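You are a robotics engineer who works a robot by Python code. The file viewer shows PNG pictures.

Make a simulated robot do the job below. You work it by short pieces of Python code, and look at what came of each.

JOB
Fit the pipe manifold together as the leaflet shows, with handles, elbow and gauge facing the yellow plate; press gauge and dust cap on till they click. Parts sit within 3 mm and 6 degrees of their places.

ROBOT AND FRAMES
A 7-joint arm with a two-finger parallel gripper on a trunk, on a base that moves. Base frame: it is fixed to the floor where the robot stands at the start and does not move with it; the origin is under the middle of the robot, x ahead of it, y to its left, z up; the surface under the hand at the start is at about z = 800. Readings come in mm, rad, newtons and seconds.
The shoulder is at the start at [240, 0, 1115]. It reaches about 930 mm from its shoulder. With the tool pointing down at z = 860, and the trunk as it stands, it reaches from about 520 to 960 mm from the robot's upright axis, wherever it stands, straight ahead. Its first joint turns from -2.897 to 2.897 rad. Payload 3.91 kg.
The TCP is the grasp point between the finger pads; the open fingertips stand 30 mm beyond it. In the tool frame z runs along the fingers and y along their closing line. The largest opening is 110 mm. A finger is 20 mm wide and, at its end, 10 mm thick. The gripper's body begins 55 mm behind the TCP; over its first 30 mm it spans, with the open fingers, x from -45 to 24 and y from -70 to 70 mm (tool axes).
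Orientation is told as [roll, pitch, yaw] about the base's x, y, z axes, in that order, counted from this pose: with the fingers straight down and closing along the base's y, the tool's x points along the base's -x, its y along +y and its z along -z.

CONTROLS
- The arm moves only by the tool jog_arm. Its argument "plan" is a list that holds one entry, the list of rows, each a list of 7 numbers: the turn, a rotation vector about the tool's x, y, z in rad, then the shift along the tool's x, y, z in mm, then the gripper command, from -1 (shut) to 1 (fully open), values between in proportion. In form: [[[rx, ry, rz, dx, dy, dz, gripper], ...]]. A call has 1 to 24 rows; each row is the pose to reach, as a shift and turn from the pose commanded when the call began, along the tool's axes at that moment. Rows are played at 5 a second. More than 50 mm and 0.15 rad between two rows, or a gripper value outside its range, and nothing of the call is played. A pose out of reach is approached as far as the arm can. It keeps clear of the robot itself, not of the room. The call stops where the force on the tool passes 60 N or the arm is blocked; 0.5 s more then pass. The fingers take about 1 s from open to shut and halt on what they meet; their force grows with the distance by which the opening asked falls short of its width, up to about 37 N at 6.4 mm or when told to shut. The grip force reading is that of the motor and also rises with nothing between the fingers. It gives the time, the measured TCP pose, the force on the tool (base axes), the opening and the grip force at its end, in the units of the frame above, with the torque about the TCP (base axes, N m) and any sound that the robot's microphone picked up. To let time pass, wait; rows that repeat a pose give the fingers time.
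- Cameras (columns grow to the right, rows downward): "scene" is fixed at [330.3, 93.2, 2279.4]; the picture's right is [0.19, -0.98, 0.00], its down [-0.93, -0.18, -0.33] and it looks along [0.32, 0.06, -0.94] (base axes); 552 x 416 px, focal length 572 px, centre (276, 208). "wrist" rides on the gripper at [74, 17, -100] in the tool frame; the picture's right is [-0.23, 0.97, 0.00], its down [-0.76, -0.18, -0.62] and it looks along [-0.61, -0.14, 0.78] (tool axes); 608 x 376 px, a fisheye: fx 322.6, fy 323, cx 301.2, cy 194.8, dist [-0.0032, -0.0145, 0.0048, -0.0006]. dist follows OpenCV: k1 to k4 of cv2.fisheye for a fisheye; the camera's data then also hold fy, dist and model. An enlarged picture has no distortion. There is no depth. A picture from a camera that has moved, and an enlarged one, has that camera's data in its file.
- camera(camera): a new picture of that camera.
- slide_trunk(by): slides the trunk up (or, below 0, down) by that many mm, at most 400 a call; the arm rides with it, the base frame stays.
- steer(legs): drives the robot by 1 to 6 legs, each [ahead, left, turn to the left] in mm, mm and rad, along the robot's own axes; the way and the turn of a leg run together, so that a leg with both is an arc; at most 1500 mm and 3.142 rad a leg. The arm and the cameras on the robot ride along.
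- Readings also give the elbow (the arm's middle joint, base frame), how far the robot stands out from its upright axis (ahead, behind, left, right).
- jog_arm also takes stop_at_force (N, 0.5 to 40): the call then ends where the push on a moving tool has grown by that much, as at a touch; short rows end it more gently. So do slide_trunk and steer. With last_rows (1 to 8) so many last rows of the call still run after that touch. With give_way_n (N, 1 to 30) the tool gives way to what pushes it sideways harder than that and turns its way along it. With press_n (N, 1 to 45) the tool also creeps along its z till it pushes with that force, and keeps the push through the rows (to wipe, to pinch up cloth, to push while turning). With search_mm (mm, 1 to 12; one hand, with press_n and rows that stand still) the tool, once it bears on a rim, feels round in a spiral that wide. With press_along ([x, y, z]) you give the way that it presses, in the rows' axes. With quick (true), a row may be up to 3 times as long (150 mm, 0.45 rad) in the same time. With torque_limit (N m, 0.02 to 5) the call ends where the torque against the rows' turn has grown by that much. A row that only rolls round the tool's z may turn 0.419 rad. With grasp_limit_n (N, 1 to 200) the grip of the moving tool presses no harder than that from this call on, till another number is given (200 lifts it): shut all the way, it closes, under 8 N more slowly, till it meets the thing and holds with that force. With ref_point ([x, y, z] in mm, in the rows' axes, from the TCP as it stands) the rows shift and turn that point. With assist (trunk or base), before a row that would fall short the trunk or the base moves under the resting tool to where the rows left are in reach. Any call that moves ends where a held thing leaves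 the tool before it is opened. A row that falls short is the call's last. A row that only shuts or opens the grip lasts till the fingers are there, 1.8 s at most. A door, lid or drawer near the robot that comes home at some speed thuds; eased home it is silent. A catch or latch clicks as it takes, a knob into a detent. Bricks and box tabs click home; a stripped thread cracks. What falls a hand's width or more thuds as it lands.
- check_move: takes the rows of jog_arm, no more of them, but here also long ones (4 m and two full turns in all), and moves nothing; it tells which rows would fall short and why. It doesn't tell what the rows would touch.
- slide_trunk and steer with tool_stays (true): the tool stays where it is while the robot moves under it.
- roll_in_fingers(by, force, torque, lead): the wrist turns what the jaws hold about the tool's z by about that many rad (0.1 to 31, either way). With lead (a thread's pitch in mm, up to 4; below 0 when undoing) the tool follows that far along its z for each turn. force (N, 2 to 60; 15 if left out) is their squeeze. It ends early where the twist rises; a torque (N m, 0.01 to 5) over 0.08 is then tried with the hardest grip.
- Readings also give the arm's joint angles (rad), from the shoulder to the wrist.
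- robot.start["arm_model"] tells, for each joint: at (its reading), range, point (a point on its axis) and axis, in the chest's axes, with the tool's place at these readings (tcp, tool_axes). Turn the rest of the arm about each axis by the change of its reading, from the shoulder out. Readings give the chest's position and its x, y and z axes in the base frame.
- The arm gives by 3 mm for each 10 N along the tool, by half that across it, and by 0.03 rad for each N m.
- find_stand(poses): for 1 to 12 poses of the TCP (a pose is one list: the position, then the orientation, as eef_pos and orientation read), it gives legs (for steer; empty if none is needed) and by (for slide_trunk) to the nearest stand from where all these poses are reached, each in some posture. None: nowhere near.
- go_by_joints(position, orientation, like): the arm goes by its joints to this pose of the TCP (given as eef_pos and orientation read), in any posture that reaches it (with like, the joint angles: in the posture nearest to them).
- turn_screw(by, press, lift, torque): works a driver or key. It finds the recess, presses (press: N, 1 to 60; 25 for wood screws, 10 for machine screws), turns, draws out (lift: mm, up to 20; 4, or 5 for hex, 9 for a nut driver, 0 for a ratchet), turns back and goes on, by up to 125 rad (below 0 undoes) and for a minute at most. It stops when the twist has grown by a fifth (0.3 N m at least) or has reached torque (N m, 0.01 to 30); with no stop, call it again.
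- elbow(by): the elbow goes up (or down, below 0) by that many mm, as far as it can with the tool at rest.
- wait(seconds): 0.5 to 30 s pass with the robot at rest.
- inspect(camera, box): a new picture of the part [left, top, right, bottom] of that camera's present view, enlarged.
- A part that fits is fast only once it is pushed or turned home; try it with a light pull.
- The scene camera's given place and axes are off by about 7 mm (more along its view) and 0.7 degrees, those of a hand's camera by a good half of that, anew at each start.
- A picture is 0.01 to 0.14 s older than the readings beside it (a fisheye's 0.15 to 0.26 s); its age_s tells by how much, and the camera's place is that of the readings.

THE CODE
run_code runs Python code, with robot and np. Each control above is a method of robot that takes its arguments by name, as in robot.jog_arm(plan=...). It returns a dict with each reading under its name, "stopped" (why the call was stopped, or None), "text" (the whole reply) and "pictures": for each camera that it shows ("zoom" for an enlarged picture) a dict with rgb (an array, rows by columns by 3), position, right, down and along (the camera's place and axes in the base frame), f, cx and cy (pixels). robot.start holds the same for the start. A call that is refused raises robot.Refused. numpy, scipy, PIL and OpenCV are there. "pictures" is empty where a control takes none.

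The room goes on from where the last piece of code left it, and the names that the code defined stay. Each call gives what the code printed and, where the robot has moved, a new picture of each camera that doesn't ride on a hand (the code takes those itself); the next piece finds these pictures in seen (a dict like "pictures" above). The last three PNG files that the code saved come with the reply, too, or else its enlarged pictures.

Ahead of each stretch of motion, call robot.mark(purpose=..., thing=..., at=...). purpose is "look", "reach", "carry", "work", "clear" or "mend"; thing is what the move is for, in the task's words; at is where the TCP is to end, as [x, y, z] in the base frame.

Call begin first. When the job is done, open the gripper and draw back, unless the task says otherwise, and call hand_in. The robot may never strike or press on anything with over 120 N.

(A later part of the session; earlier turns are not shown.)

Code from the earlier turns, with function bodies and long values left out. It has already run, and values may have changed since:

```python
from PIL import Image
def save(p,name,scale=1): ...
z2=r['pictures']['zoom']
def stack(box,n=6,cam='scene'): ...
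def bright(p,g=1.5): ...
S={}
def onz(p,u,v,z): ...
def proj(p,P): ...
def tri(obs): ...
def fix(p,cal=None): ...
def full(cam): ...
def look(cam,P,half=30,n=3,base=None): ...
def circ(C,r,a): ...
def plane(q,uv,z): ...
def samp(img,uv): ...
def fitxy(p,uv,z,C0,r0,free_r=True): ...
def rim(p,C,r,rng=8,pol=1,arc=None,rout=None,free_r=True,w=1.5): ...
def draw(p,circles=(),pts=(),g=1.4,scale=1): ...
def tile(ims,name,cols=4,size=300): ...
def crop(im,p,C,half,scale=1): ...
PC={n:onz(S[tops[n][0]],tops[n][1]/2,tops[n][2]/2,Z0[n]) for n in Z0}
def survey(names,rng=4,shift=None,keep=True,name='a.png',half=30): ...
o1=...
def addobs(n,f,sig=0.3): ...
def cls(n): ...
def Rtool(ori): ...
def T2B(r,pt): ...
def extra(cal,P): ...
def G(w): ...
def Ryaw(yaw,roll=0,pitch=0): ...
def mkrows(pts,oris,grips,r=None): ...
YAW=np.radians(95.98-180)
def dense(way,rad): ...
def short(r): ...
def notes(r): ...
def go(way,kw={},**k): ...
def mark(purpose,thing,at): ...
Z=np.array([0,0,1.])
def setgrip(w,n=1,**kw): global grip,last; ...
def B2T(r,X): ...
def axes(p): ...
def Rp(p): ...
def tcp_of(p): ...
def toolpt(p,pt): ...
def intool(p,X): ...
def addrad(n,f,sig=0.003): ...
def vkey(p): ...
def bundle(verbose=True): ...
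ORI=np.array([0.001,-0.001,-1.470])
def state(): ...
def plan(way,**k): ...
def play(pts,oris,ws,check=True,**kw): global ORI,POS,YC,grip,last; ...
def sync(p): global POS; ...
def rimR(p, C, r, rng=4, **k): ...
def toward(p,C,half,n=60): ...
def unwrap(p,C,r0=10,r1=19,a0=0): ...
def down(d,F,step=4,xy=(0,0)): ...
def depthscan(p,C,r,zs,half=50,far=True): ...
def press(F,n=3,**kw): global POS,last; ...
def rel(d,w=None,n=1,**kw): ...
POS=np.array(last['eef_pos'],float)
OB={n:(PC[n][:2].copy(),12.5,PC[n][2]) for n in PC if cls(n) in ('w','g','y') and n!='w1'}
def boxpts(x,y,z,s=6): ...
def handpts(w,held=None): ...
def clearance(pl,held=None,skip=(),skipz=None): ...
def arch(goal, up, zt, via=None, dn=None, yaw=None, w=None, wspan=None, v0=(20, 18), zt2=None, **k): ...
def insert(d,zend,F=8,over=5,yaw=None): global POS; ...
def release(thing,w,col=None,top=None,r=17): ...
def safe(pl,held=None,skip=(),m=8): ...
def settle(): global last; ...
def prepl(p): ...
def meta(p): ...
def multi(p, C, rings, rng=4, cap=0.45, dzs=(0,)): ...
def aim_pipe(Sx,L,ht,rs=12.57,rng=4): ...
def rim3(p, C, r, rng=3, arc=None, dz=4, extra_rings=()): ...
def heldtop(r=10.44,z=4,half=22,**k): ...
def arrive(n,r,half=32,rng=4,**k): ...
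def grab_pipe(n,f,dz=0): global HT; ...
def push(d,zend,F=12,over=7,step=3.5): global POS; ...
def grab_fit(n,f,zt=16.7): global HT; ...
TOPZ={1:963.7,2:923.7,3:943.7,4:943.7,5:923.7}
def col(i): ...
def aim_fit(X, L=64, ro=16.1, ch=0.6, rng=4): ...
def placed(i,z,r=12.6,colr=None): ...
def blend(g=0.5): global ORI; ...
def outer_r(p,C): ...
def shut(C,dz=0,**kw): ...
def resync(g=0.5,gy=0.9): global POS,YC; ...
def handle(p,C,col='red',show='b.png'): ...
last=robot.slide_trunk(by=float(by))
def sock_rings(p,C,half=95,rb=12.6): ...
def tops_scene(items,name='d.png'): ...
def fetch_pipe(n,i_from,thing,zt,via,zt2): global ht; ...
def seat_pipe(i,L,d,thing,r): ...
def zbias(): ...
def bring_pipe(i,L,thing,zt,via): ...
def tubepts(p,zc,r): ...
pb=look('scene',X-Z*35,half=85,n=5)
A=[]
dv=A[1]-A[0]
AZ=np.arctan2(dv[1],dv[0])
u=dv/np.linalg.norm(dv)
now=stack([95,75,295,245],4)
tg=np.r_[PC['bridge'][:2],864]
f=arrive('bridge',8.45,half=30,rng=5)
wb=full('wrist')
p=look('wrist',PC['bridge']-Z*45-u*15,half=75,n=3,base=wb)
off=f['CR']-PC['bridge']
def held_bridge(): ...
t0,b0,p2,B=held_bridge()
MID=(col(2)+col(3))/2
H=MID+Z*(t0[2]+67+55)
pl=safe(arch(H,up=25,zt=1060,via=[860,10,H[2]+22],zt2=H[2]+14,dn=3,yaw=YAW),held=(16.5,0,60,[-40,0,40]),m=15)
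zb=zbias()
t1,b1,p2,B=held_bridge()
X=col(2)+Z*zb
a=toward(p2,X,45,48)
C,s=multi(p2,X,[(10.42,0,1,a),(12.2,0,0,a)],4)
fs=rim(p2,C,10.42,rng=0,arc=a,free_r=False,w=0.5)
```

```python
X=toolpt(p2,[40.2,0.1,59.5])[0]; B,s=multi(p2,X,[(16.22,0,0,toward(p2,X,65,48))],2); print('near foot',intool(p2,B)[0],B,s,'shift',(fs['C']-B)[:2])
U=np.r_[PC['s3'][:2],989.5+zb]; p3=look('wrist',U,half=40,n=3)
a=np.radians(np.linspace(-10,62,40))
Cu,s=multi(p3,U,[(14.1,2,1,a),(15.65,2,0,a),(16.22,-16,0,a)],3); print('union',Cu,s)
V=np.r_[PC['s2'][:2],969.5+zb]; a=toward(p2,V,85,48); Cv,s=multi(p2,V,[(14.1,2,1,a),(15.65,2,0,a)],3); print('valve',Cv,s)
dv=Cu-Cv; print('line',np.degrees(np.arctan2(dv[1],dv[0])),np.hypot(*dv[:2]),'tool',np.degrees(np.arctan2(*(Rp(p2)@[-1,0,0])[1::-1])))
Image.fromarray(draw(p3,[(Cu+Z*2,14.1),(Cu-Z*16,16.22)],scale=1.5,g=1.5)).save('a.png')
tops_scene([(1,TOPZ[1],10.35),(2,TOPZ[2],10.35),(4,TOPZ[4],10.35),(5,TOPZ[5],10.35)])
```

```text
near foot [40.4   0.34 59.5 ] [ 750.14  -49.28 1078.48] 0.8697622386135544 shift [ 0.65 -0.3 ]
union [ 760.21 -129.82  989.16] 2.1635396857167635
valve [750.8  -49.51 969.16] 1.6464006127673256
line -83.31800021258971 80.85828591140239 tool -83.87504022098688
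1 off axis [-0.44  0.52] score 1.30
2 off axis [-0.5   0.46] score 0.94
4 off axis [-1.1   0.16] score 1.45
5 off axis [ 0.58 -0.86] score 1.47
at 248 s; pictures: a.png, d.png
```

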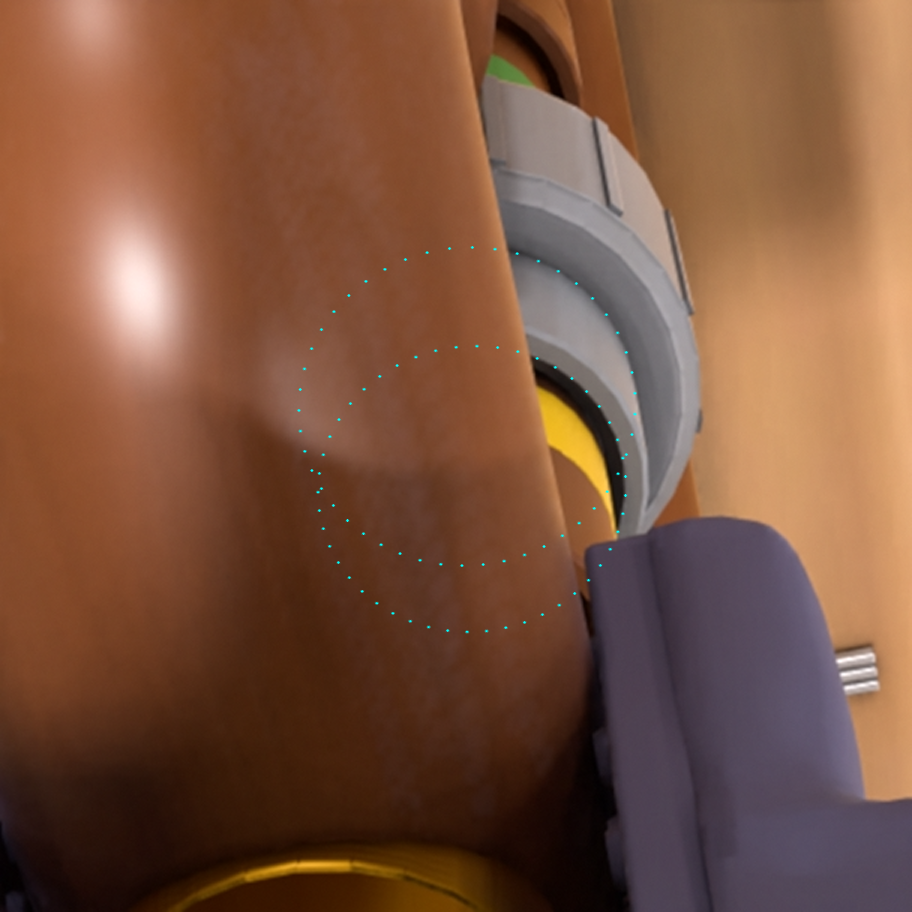

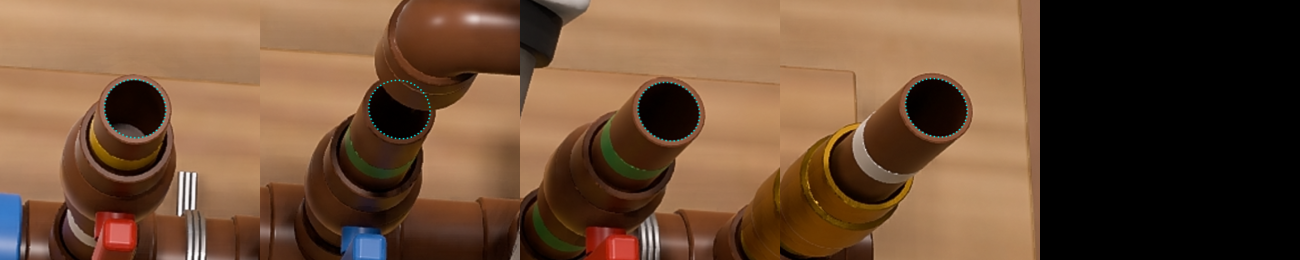

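```python
blend(0.7)
zend=1023.2+t0[2]+67-18
e=insert([1.0,-0.42],zend,F=13,over=13,yaw=ORI[2]+0.0087)
save(bright(look('wrist',col(2)-Z*5,half=60,n=2),1.5),'a.png',1.3)
p=look('scene',MID,half=90,n=3); save(bright(p,1.5),'b.png',1.6)
```

```text
18 rows t252.3 pos [753.6, -91.4, 1064.8] ori [0.0, 0.0, -1.458] F [0.0, -0.3, 1.7] T [-0.01, 0.0, -0.01] w 27.9 gf 37.2 elbow [401.0, -19.1, 1229.7] q [ 1.93  1.75 -1.46  1.67 -1.38  1.66 -1.79] trunk 6.0 STOPPED stopped in row 18: the force on the tool changed by as much as was asked; the commanded pose now lies on the row's line, as far along as the tool got err [-1.65 -1.23 12.4 ] ["stopped in row 18: the force on the tool changed by as much as was asked; the commanded pose now lies on the row's line, as far along as the tool got"]
seat z 1064.7, expected 1065.4, diff -0.7
at 252 s; pictures: scene, a.png, b.png
```

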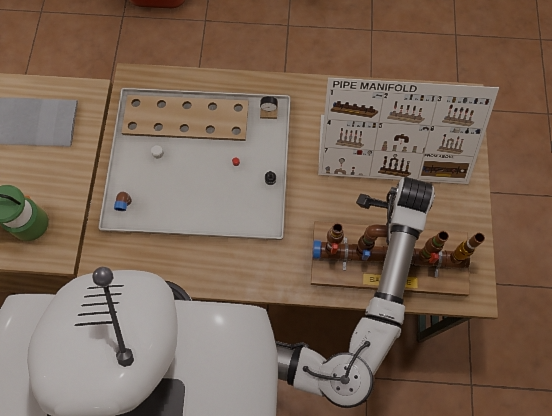

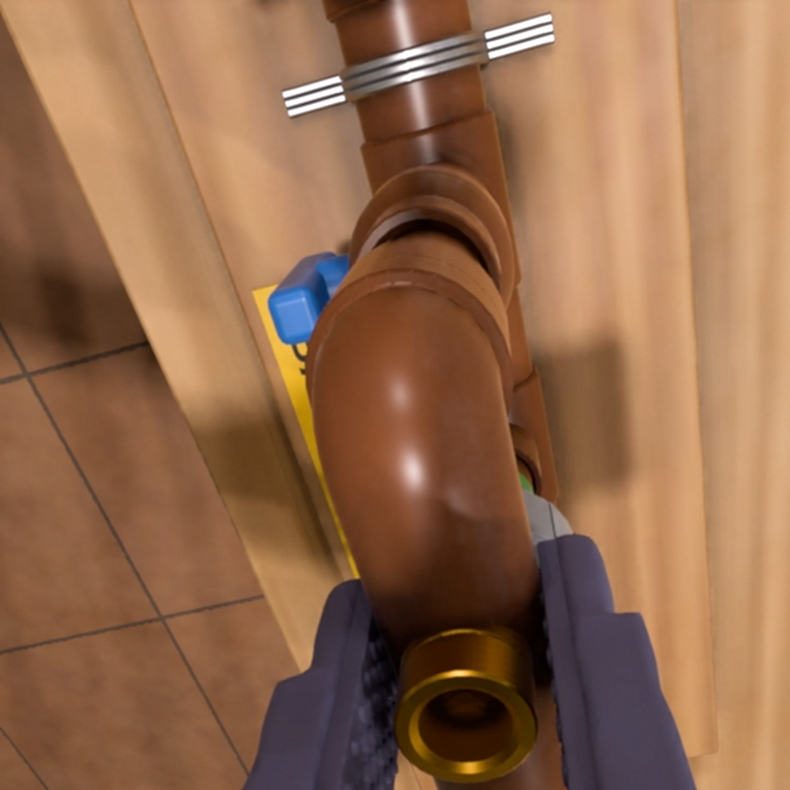

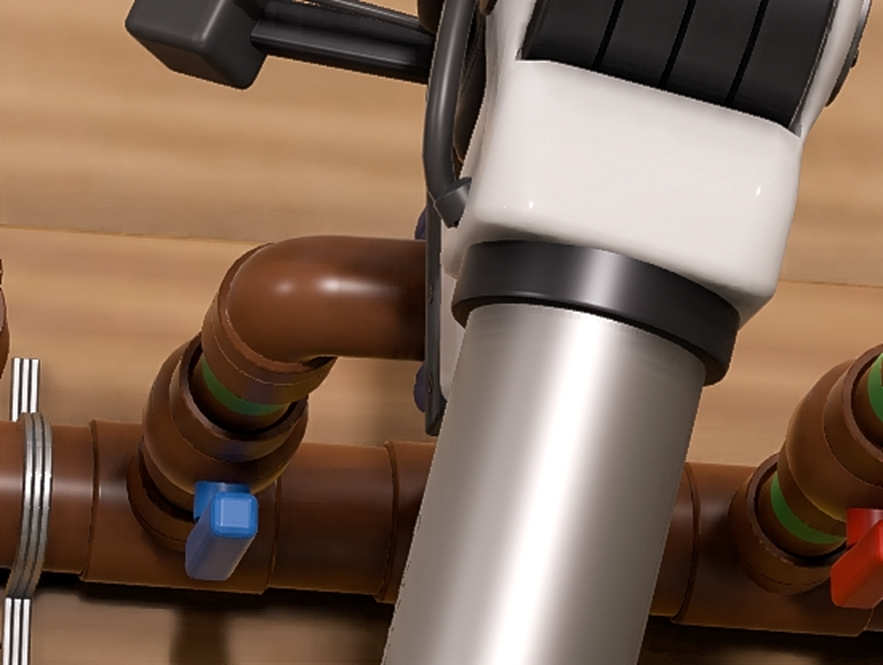

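```python
release('bridge',46); OB['c2']=(OB['c2'][0],21,1060); OB['c3']=(OB['c3'][0],24,1060); OB['boss']=(MID[:2].copy(),11,1072); OB['bm1']=((MID[:2]+PC['s2'][:2])/2,14,1060); OB['bm2']=((MID[:2]+PC['s3'][:2])/2,14,1060)
resync()
H=np.r_[PC['barb'][:2],965]; print(H)
pl=safe(arch(H,up=44,zt=1135,via=[850,30,1125],zt2=1040,dn=15,yaw=YAW,w=52),skip=('boss',),m=5)
mark('reach','hose nipple',np.r_[PC['barb'][:2],840]); play(*pl); settle()
wb=full('wrist'); save(bright(wb,1.3),'a.png',2)
pB=look('wrist',PC['barb']-Z*25,half=45,n=3,base=wb); save(bright(pB,1.8),'b.png',1.6)
p=look('scene',col(2)+Z*20-np.array([0,40,0]),half=130,n=3); save(bright(p,1.5),'c.png',2)
```

```text
grip t253.0 pos [754.2, -91.3, 1063.4] ori [0.0, 0.0, -1.46] F [-0.5, 0.6, -0.3] T [-0.01, 0.02, -0.02] w 45.9 gf 0.1 elbow [400.3, -20.1, 1227.7] q [ 1.93  1.75 -1.46  1.67 -1.38  1.66 -1.79] trunk 6.0  ['mean force: [0.07, 0.27, 1.59]', "joints allow a turn about the tool's z of: [2.793, -1.222]"]
[927.11 224.07 965.  ]
14 rows; clearance [('bm2', 10), ('bm1', 11), ('c3', 12), ('c2', 17)]
14 rows t256.2 pos [926.7, 224.1, 963.9] ori [0.001, 0.001, -1.461] F [-0.1, -0.5, -0.8] T [-0.01, 0.02, 0.0] w 51.7 gf 0.1 elbow [627.4, 24.9, 1210.3] q [ 1.27  1.72 -1.67  1.84 -1.45  1.44 -1.  ] trunk 6.0  err [-0.41  0.03 -1.1 ] []
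at 257 s; pictures: scene, a.png, b.png, c.png
```

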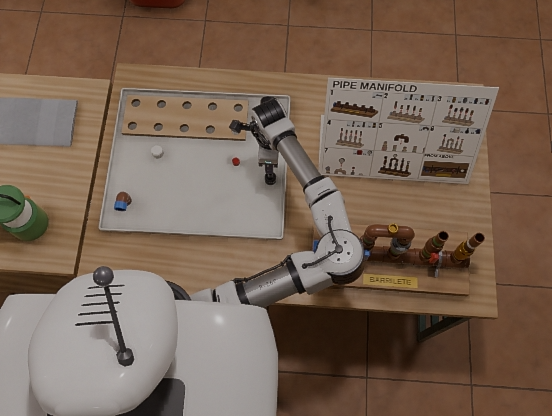

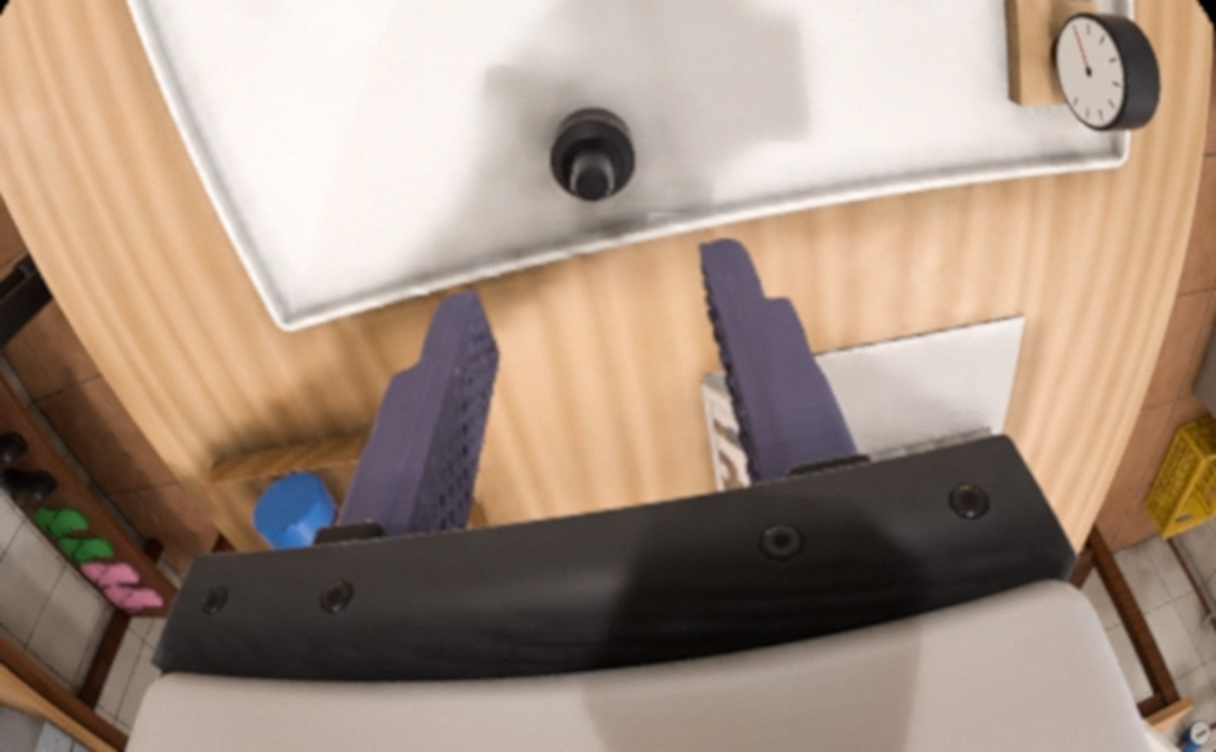

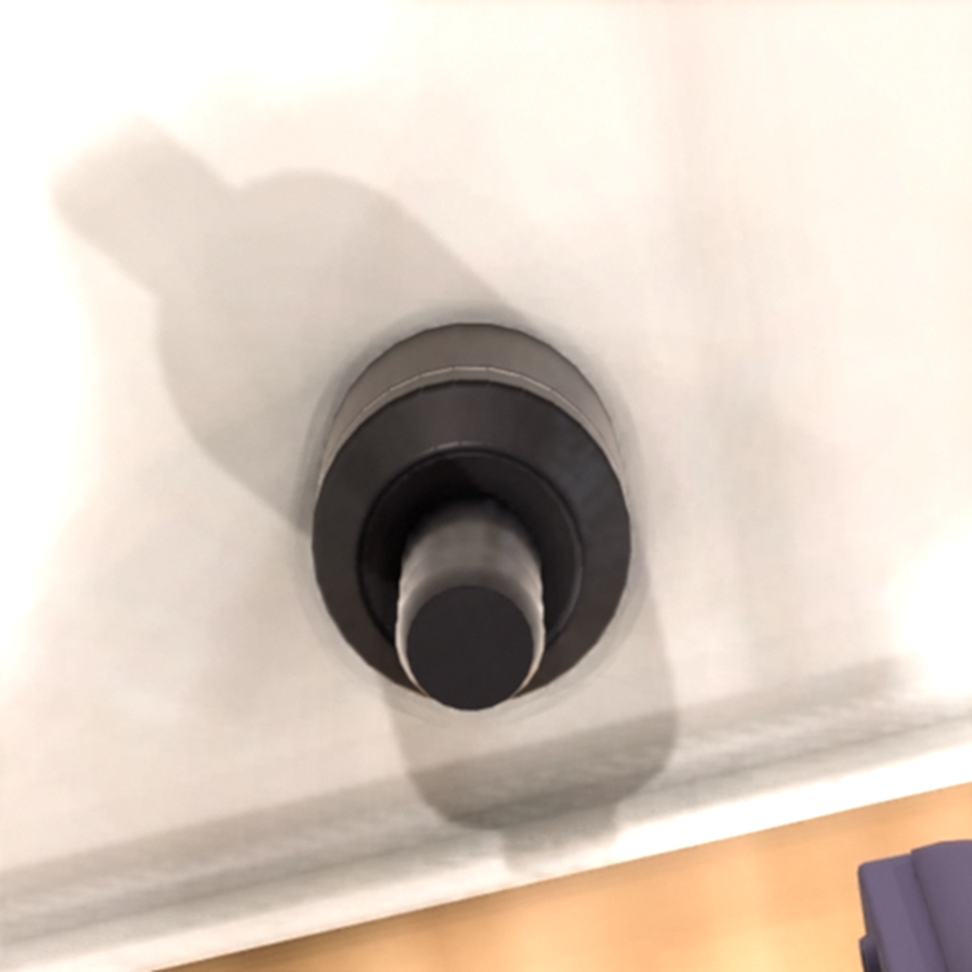

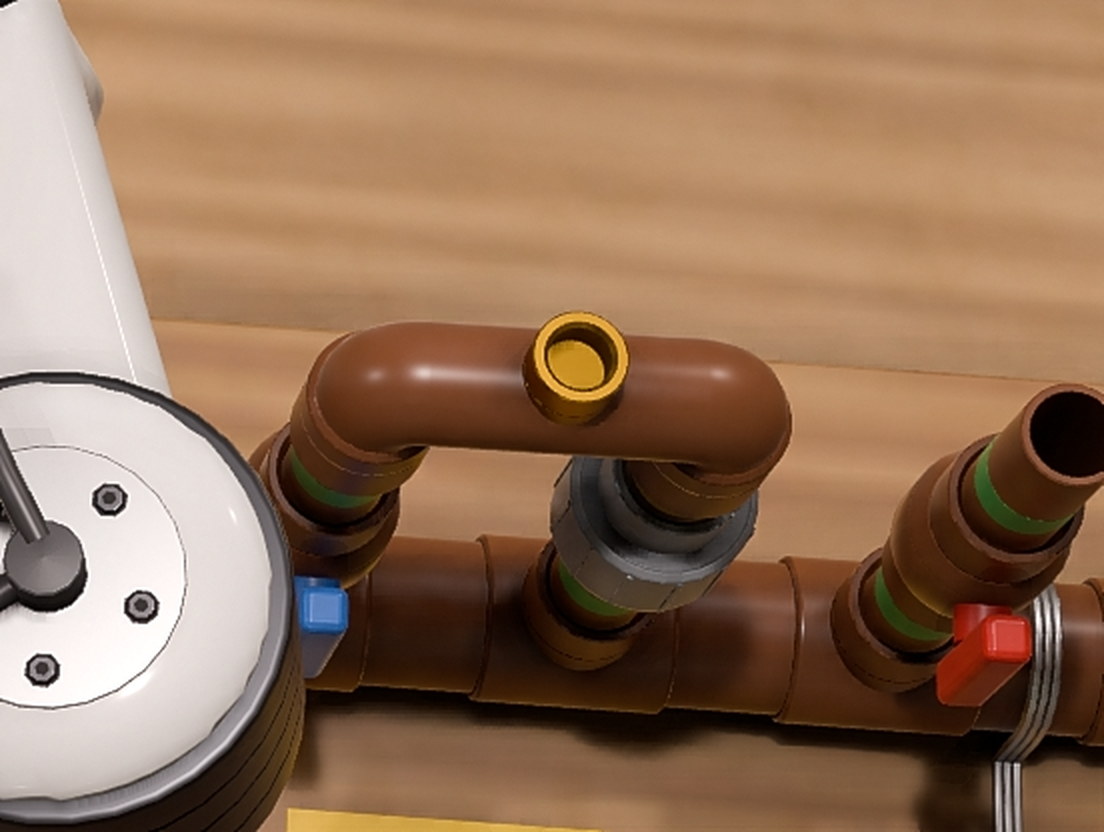

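```python
pG=look('wrist',PC['gauge']-Z*30,half=55,n=4,base=wb); save(bright(pG,1.4),'c.png',1.8)
X=np.r_[PC['barb'][:2],804.6]; Cb,s=multi(pB,X,[(16.22,0,0,toward(pB,X,70,48))],4); print('base',Cb,s)
def zscan(p,C,r,zs,a):
    g=prepl(p); q=fix(p); out=np.array([np.linalg.norm(samp(g,proj(q,circ(np.r_[C[:2],z],r+.2,a)))-samp(g,proj(q,circ(np.r_[C[:2],z],r-.2,a))),axis=-1).mean() for z in zs])
    k=[j for j in range(1,len(zs)-1) if out[j]>=out[j-1] and out[j]>out[j+1]]; return [(float(round(zs[j],1)),float(round(out[j],2))) for j in sorted(k,key=lambda j:-out[j])[:3]]
print('body top',zscan(pB,Cb,16.2,np.arange(812,840,.1),toward(pB,X,50)+np.pi/2*1.3),zscan(pB,Cb,16.2,np.arange(812,840,.1),toward(pB,X,50)))
tp=plane(fix(pB),np.array([[471/1.6,648/1.6]]),850)[0]; o=fix(pB)['position']; d_=(tp-o); k=(Cb[:2]-o[:2])@d_[:2]/(d_[:2]@d_[:2]); TIP=o+k*d_; print('tip',TIP,'r',64/1.6/pB['f']*((TIP-o)@fix(pB)['along']))
print(tri([(fix(pB),471/1.6,648/1.6),(fix(S['D']),834/2,315/2)]))
mark('reach','hose nipple',np.r_[PC['barb'][:2],840])
last=robot.elbow(by=100); print(short(last),notes(last))
```

```text
base [925.21 222.59 804.6 ] 0.6934087247284131
body top [(828.4, 0.92), (818.3, 0.19), (816.1, 0.18)] [(827.0, 0.9), (829.7, 0.24), (822.2, 0.18)]
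tip [925.35 222.57 855.83] r 5.965947041202631
(array([925.19, 223.36, 857.23]), [0.34786616556093053, 0.3478661655607958])
t258.0 pos [926.7, 224.3, 964.3] ori [0.001, 0.001, -1.461] F [0.5, 0.2, -0.5] T [0.02, -0.01, 0.01] w 51.7 gf 0.0 elbow [635.6, 71.4, 1316.6] q [ 1.19  2.05 -1.96  1.84 -1.16  1.11 -1.09] trunk 6.0  []
at 258 s; pictures: scene, c.png
```

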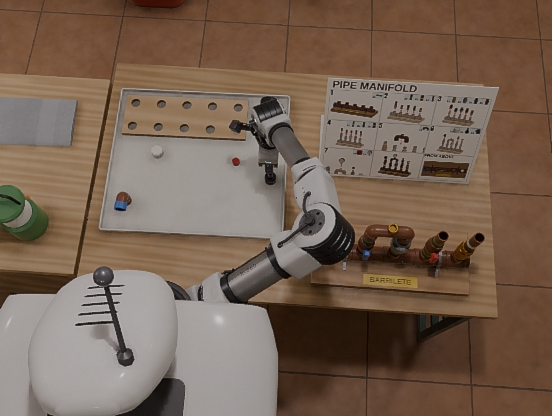

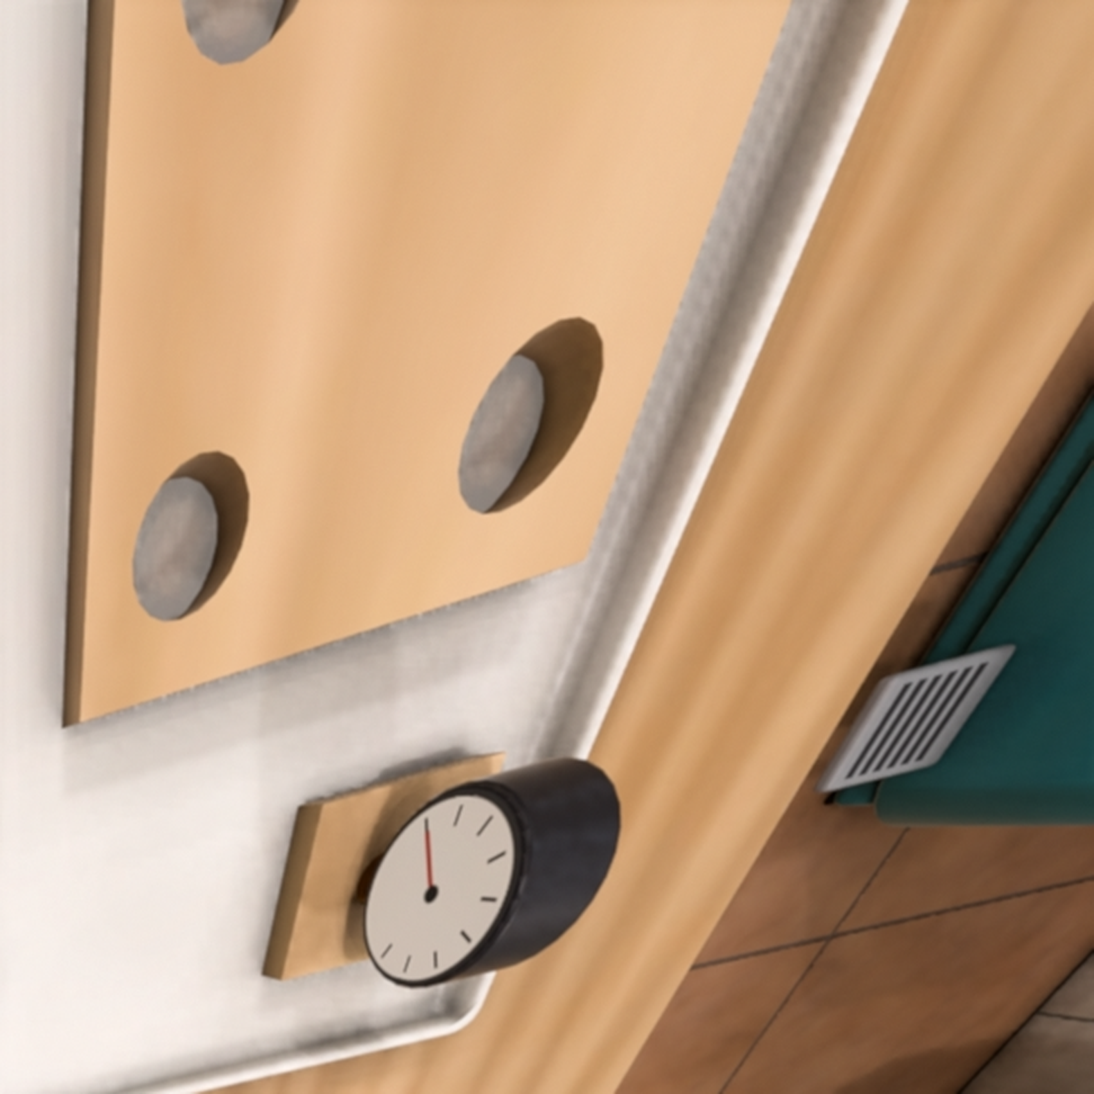

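```python
sync(pB); blend(0.5)
go([np.r_[Cb[:2]+np.array([0,0.2]),841]],yaw=ORI[2],vmax=35,acc=14); settle()
def foot(r,zt,rng=4,half=34,show='a.png',g=1.6):
    # lower edge of a round part, zt mm below the TCP; returns centre in this picture and in the tool frame
    wb=full('wrist'); X=tcp_of(wb)-Z*zt; p=look('wrist',X+Z*12,half=half,n=3,base=wb)
    C,s=multi(p,X,[(r,0,0,toward(p,X,70,48))],rng); print('foot',intool(p,C)[0],'%.2f'%s)
    Image.fromarray(draw(p,[(C,r)],scale=1.5,g=g)).save(show); return p,C
zt=np.mean([POS[2],last['eef_pos'][2],tcp_of(full('wrist'))[2]])-804.6
p,C=foot(16.22,zt); sync(p)
```

```text
7 rows t259.8 pos [925.5, 224.9, 841.1] ori [0.001, 0.001, -1.461] F [0.9, 0.1, 1.0] T [-0.03, 0.0, -0.03] w 51.7 gf 0.1 elbow [662.2, 48.9, 1221.3] q [ 1.14  1.78 -2.06  1.78 -1.45  1.05 -0.98] trunk 6.0  err [0.29 2.11 0.1 ] []
foot [-0.27 -0.21 36.64] 0.85
at 260 s; pictures: scene, a.png
```

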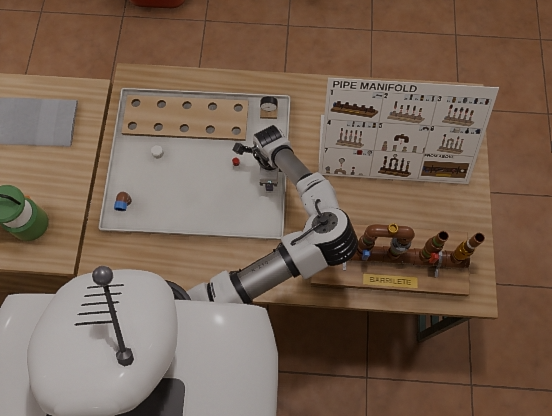

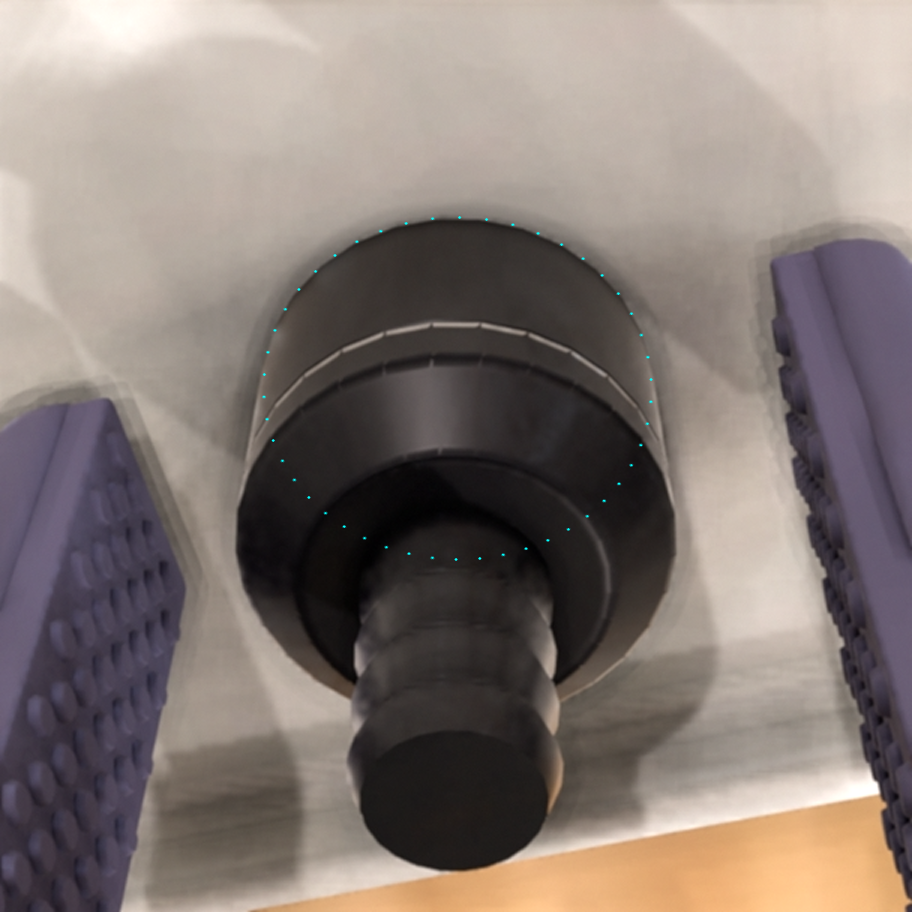

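```python
tp=plane(fix(p),np.array([[455/1.5,800/1.5]]),850)[0]; o=fix(p)['position']; d_=(tp-o); k=(C[:2]-o[:2])@d_[:2]/(d_[:2]@d_[:2]); TIP=o+k*d_; print('tip above foot',TIP[2]-C[2],'r',94/1.5/p['f']*((TIP-o)@fix(p)['along']))
BARB_H=TIP[2]-C[2]
shut(C); assert 28<last['width']<34; OB.pop('barb')
p,C=foot(16.22,zt,rng=2,show='b.png'); HT=intool(p,C)[0]; resync(0.2,0.6)
H=col(4)+Z*(zt+42)
pl=safe(arch(H,up=20,zt=1010,via=[870,-110,H[2]+18],zt2=H[2]+14,dn=3,yaw=YAW),held=(16.5,10,zt),m=15)
mark('carry','hose nipple',col(4)+Z*(zt-18)); play(*pl); settle(); zb=zbias(); print(zb)
d,C=aim_fit(col(4)+Z*zb,L=0,ro=16.22,ch=0,rng=5)
```

```text
tip above foot 50.394374048219674 r 5.897514584271603
grip t261.5 pos [925.4, 224.7, 841.3] ori [0.001, 0.001, -1.461] F [0.6, 0.1, 0.6] T [-0.01, 0.02, 0.03] w 31.7 gf 37.0 elbow [662.2, 48.9, 1221.3] q [ 1.14  1.78 -2.06  1.79 -1.45  1.05 -0.98] trunk 6.0  ['mean force: [-0.23, 0.18, 0.04]', "joints allow a turn about the tool's z of: [4.189, -1.92]"]
foot [-0.21  0.06 36.64] 0.80
17 rows; clearance [('c4', 41), ('c3', 45), ('c5', 60), ('bm2', 61)]
17 rows t265.4 pos [766.8, -206.1, 1121.2] ori [0.003, -0.004, -1.467] F [-0.5, 0.3, 0.4] T [0.02, 0.02, 0.04] w 31.7 gf 36.7 elbow [465.2, -14.2, 1269.3] q [ 1.75  1.87 -1.56  1.11 -1.31  1.7  -2.15] trunk 6.0  err [-0.31  2.23 -0.44] []
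-0.01470971168782853
end [-0.28  0.11 36.64] pred [-0.21  0.06] | pipe top [ 767.21 -208.29 1042.99] score 1.46 edge [ 767.33 -208.08] 48 r 10.42 | shift [ 0.08 -0.43] gap 41.8
at 266 s; pictures: scene, b.png, a.png
```

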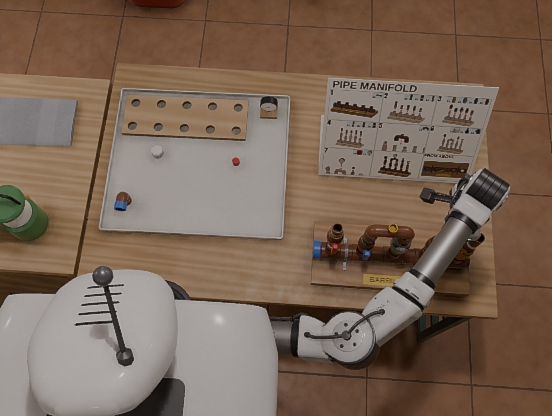

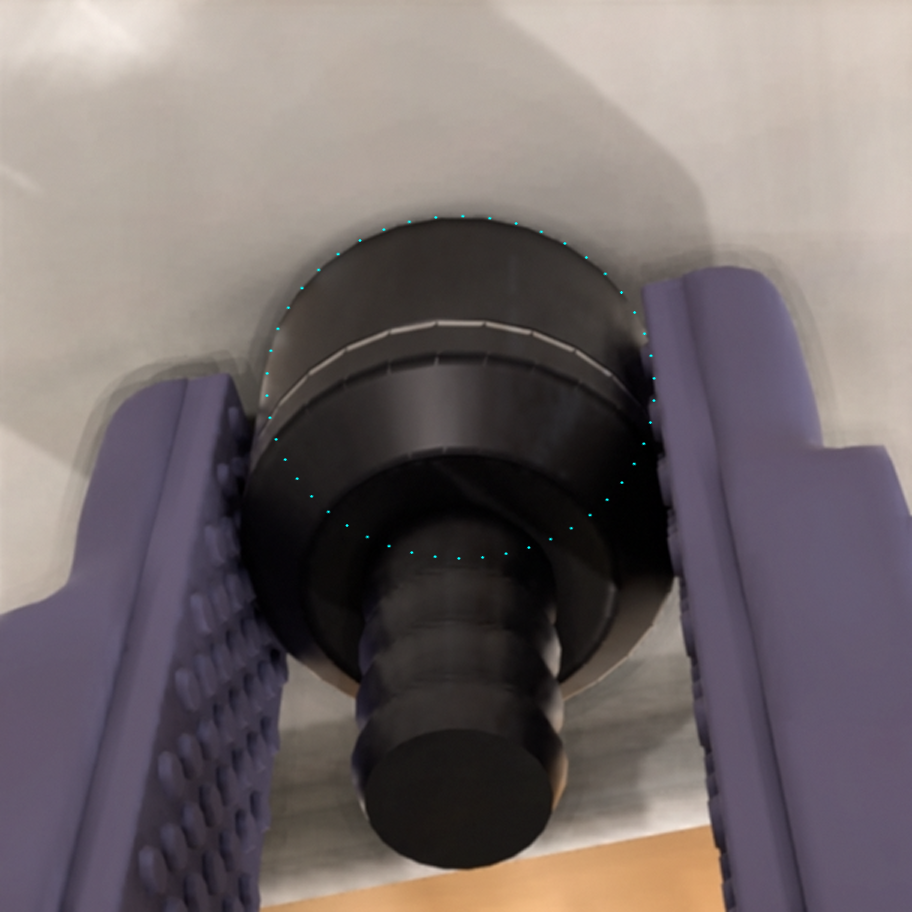

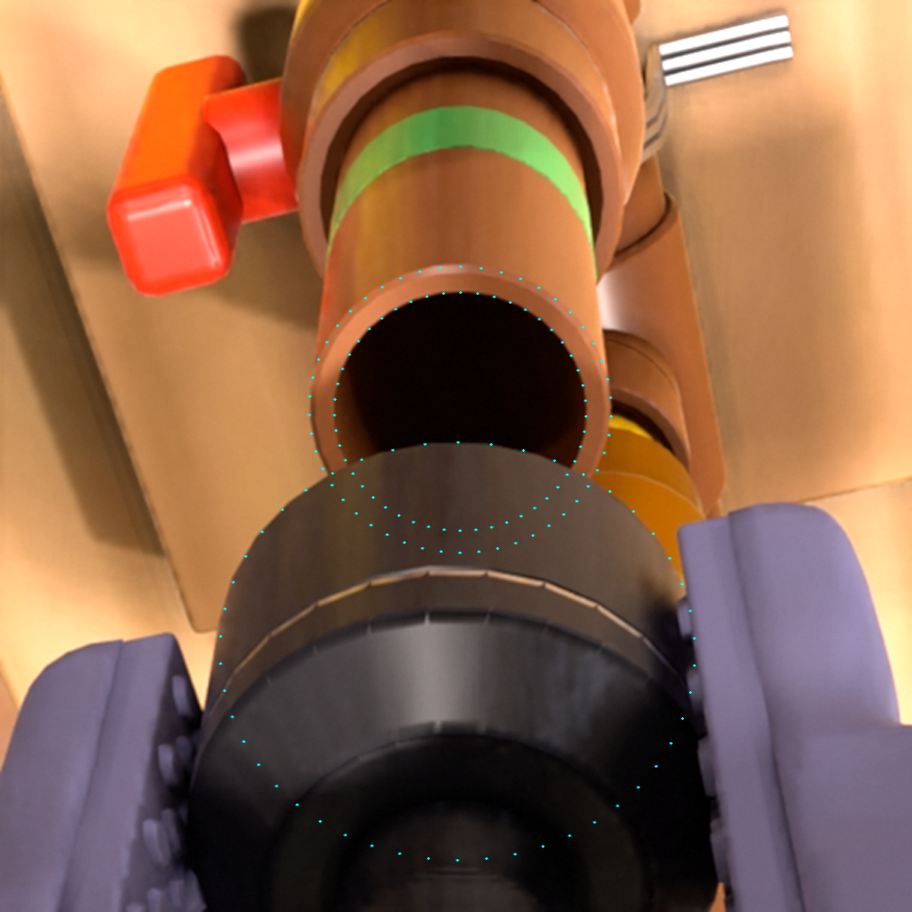

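```python
blend(0.7)
e=insert(d,TOPZ[4]+zt-18,F=10,over=11); assert abs(e)<2.5 and last['stopped']
release('hose nipple',50,'c4',1050,r=21); OB['tip']=(PC['s4'][:2].copy(),8,1077); resync()
pw=look('scene',PC['wcap'],half=40,n=3); X=np.r_[PC['wcap'][:2],804.6]; Cw,s=multi(pw,X,[(16.22,0,0,toward(pw,X,70,48))],4); print('white cap',Cw,s,PC['wcap'])
Image.fromarray(draw(pw,[(Cw,16.22)],scale=1.5,g=1.1)).save('b.png')
tg=np.r_[Cw[:2]+np.array([-0.8,0.3]),841]
pl=safe(arch(tg,up=52,zt=1140,via=[865,-70,1135],zt2=950,dn=35,yaw=YAW,w=52,vmax=49.3,acc=25),skip=('c4','tip','wcap'),m=10); assert len(pl[0])<=24 and np.linalg.norm(Cw[:2]-PC['wcap'][:2])<3
mark('reach','white end cap',tg); play(*pl); settle()
zt=np.mean([last['eef_pos'][2],tcp_of(full('wrist'))[2]])-804.6
p,C=foot(16.22,zt,rng=5,g=1.1); sync(p)
```

```text
15 rows t269.6 pos [767.4, -206.9, 1061.1] ori [0.003, -0.004, -1.467] F [0.0, 0.2, 2.8] T [-0.04, 0.01, 0.04] w 31.7 gf 36.6 elbow [457.9, -20.8, 1239.8] q [ 1.77  1.79 -1.6   1.18 -1.36  1.62 -2.12] trunk 4.0 STOPPED stopped in row 15: the force on the tool changed by as much as was asked; the commanded pose now lies on the row's line, as far along as the tool got err [ 0.33  0.8  10.46] ["stopped in row 15: the force on the tool changed by as much as was asked; the commanded pose now lies on the row's line, as far along as the tool got"]
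seat z 1061.8, expected 1061.6, diff 0.1
grip t270.3 pos [765.3, -208.5, 1060.6] ori [0.003, -0.004, -1.467] F [1.1, 0.8, -0.3] T [-0.02, 0.02, -0.02] w 49.5 gf 0.2 elbow [457.9, -20.8, 1239.8] q [ 1.77  1.79 -1.6   1.18 -1.36  1.62 -2.13] trunk 4.0  ['mean force: [-0.11, 0.21, 1.1]', "joints allow a turn about the tool's z of: [3.84, -0.873]"]
white cap [948.35 554.11 804.6 ] 0.33823098130061907 [950.19 554.21 826.  ]
24 rows; clearance [('tip', 20), ('c4', 42), ('wcap', 43), ('c3', 46)]
24 rows t275.6 pos [946.7, 555.8, 842.0] ori [0.002, 0.004, -1.471] F [0.3, 0.0, -0.3] T [0.02, 0.02, -0.01] w 51.7 gf 0.0 elbow [798.0, 249.8, 1168.6] q [ 0.46  1.62 -1.92  1.56 -1.52  1.21 -0.45] trunk 4.0  err [-0.85  1.39  1.  ] []
foot [-0.71  0.1  37.44] 0.70
at 276 s; pictures: scene, b.png, a.png
```

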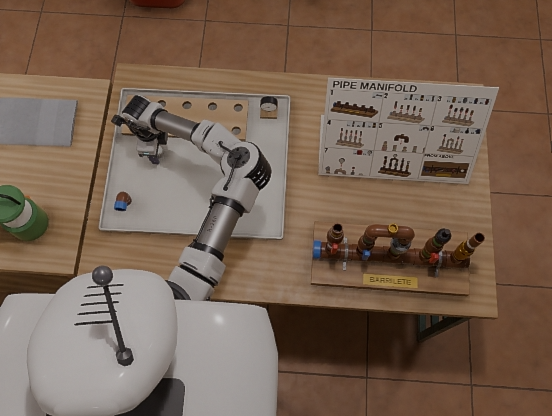

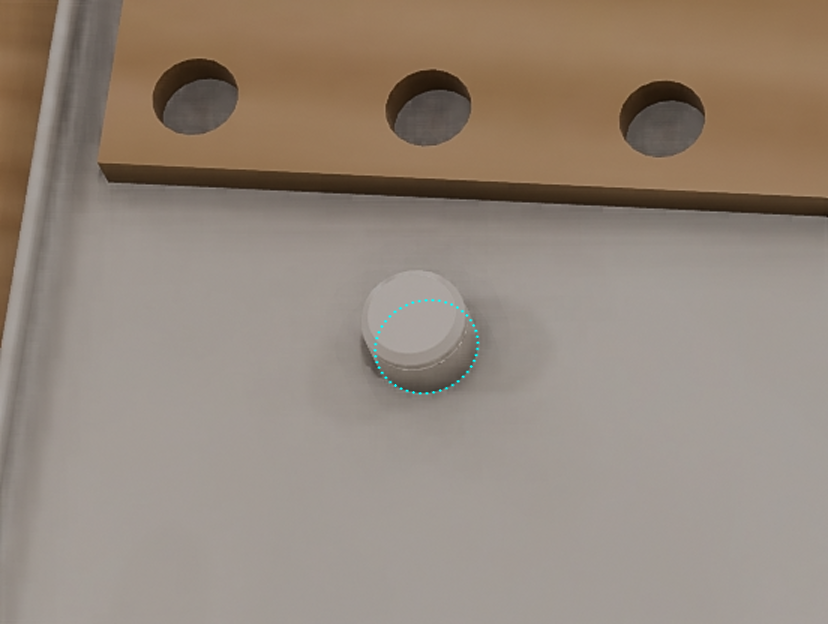

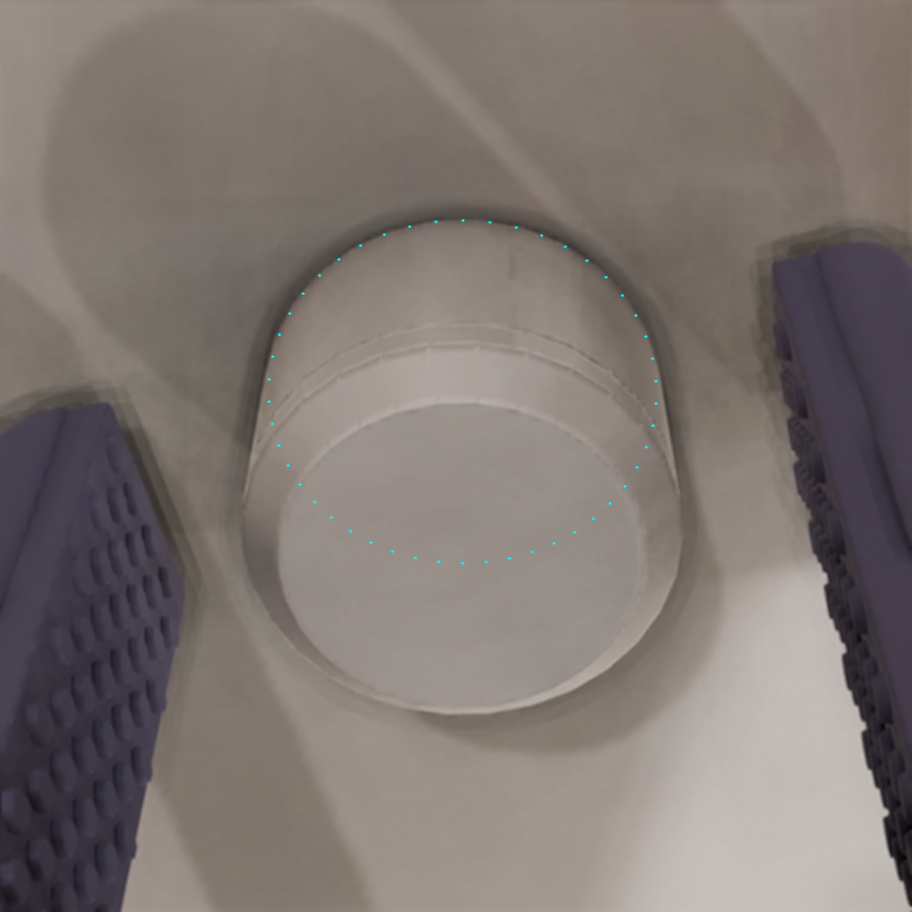

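```python
blend(0.5); shut(C); assert 28<last['width']<34; OB.pop('wcap')
p,C=foot(16.22,zt,rng=2,show='b.png',g=1.1); HT=intool(p,C)[0]; resync(0.2,0.6)
H=col(5)+Z*(zt+30)+np.array([1,-1,0])
pl=safe(arch(H,up=20,zt=1000,via=[858,-185,H[2]+8],zt2=H[2]+7,dn=2,yaw=YAW,vmax=49.3,acc=25),held=(16.5,12,zt),m=15); assert len(pl[0])<=24
mark('carry','white end cap',col(5)+Z*(zt-18)); play(*pl); settle(); zb=zbias(); print(zb)
d,C=aim_fit(col(5)+Z*zb,L=0,ro=16.22,ch=0,rng=5)
```

```text
grip t277.2 pos [946.9, 555.6, 842.4] ori [0.003, 0.004, -1.464] F [-0.1, -0.9, -0.8] T [0.0, 0.0, 0.01] w 31.6 gf 37.2 elbow [798.0, 249.8, 1168.6] q [ 0.46  1.62 -1.92  1.56 -1.52  1.21 -0.46] trunk 4.0  ['mean force: [0.0, -0.01, -0.05]', "joints allow a turn about the tool's z of: [3.491, -2.443]"]
foot [-0.6  -0.05 37.44] 0.73
24 rows; clearance [('tip', 25), ('c5', 29), ('c4', 36), ('c3', 53)]
24 rows t282.5 pos [774.6, -286.8, 1112.2] ori [-0.004, 0.0, -1.471] F [-0.8, -0.1, -1.4] T [0.01, 0.01, 0.01] w 31.6 gf 36.5 elbow [580.7, 4.3, 1245.2] q [ 1.42  1.8  -1.65  0.39 -1.41  1.76 -2.56] trunk 4.0  err [-2.19  1.94  1.46] []
0.45716721305939245
end [-0.48  0.02 37.44] pred [-0.6  -0.05] | pipe top [ 777.75 -289.86 1043.76] score 1.46 edge [ 777.92 -289.72] 48 r 10.40 | shift [ 1.62 -1.01] gap 31.1
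at 283 s; pictures: scene, b.png, a.png
```

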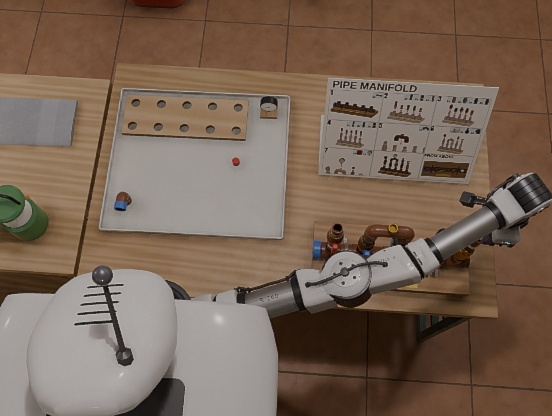

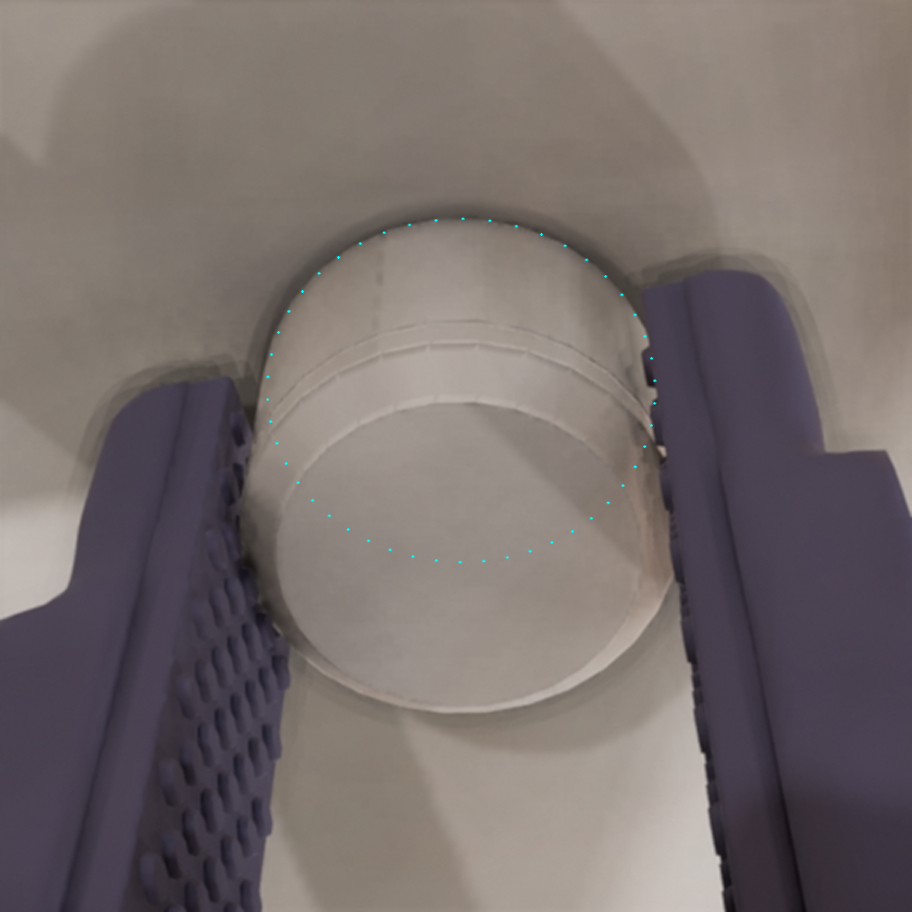

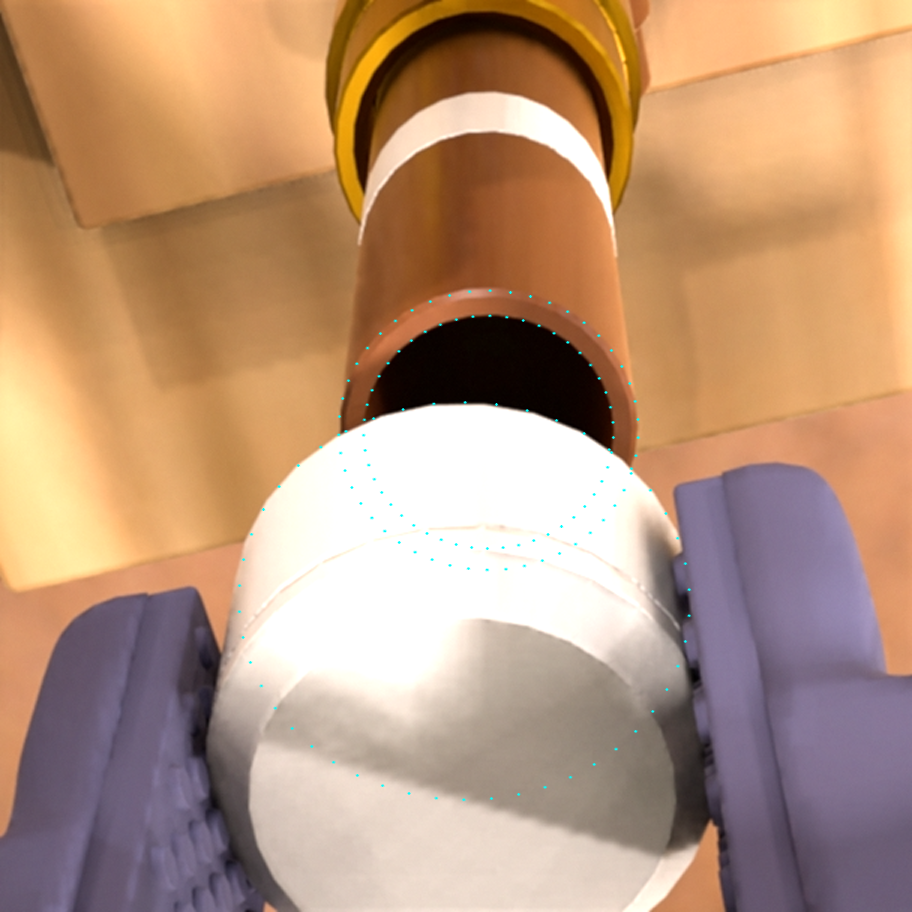

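```python
blend(0.7)
e=insert(d+np.array([0.1,-0.1]),TOPZ[5]+zt-18,F=10,over=11); assert abs(e)<2.5 and last['stopped']
release('white end cap',50,'c5',1051,r=19); resync()
pe=look('scene',PC['elbow']-Z*20,half=45,n=5); save(bright(pe,1.3),'a.png',2); print(PC['elbow'])
pe2=o1['union']['p']; save(bright(pe2,1.0),'b.png',2)
```

```text
13 rows t286.3 pos [776.6, -289.4, 1061.3] ori [-0.001, 0.0, -1.471] F [0.1, 0.6, 2.8] T [0.01, -0.04, -0.01] w 31.6 gf 36.8 elbow [558.2, -3.9, 1227.9] q [ 1.48  1.74 -1.65  0.53 -1.42  1.68 -2.49] trunk 2.0 STOPPED stopped in row 13: the force on the tool changed by as much as was asked; the commanded pose now lies on the row's line, as far along as the tool got err [-1.48 -0.07  9.56] ["stopped in row 13: the force on the tool changed by as much as was asked; the commanded pose now lies on the row's line, as far along as the tool got"]
seat z 1061.4, expected 1062.7, diff -1.4
grip t287.1 pos [778.0, -289.3, 1059.9] ori [-0.001, 0.0, -1.471] F [-0.1, 0.5, 0.2] T [-0.04, 0.0, -0.01] w 50.4 gf 0.1 elbow [557.1, -6.1, 1222.0] q [ 1.49  1.74 -1.65  0.54 -1.42  1.68 -2.48] trunk 2.0  ['mean force: [0.18, 0.23, 1.91]', "joints allow a turn about the tool's z of: [5.411, -0.524]"]
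[789.44 602.55 850.  ]
at 287 s; pictures: scene, a.png, b.png
```

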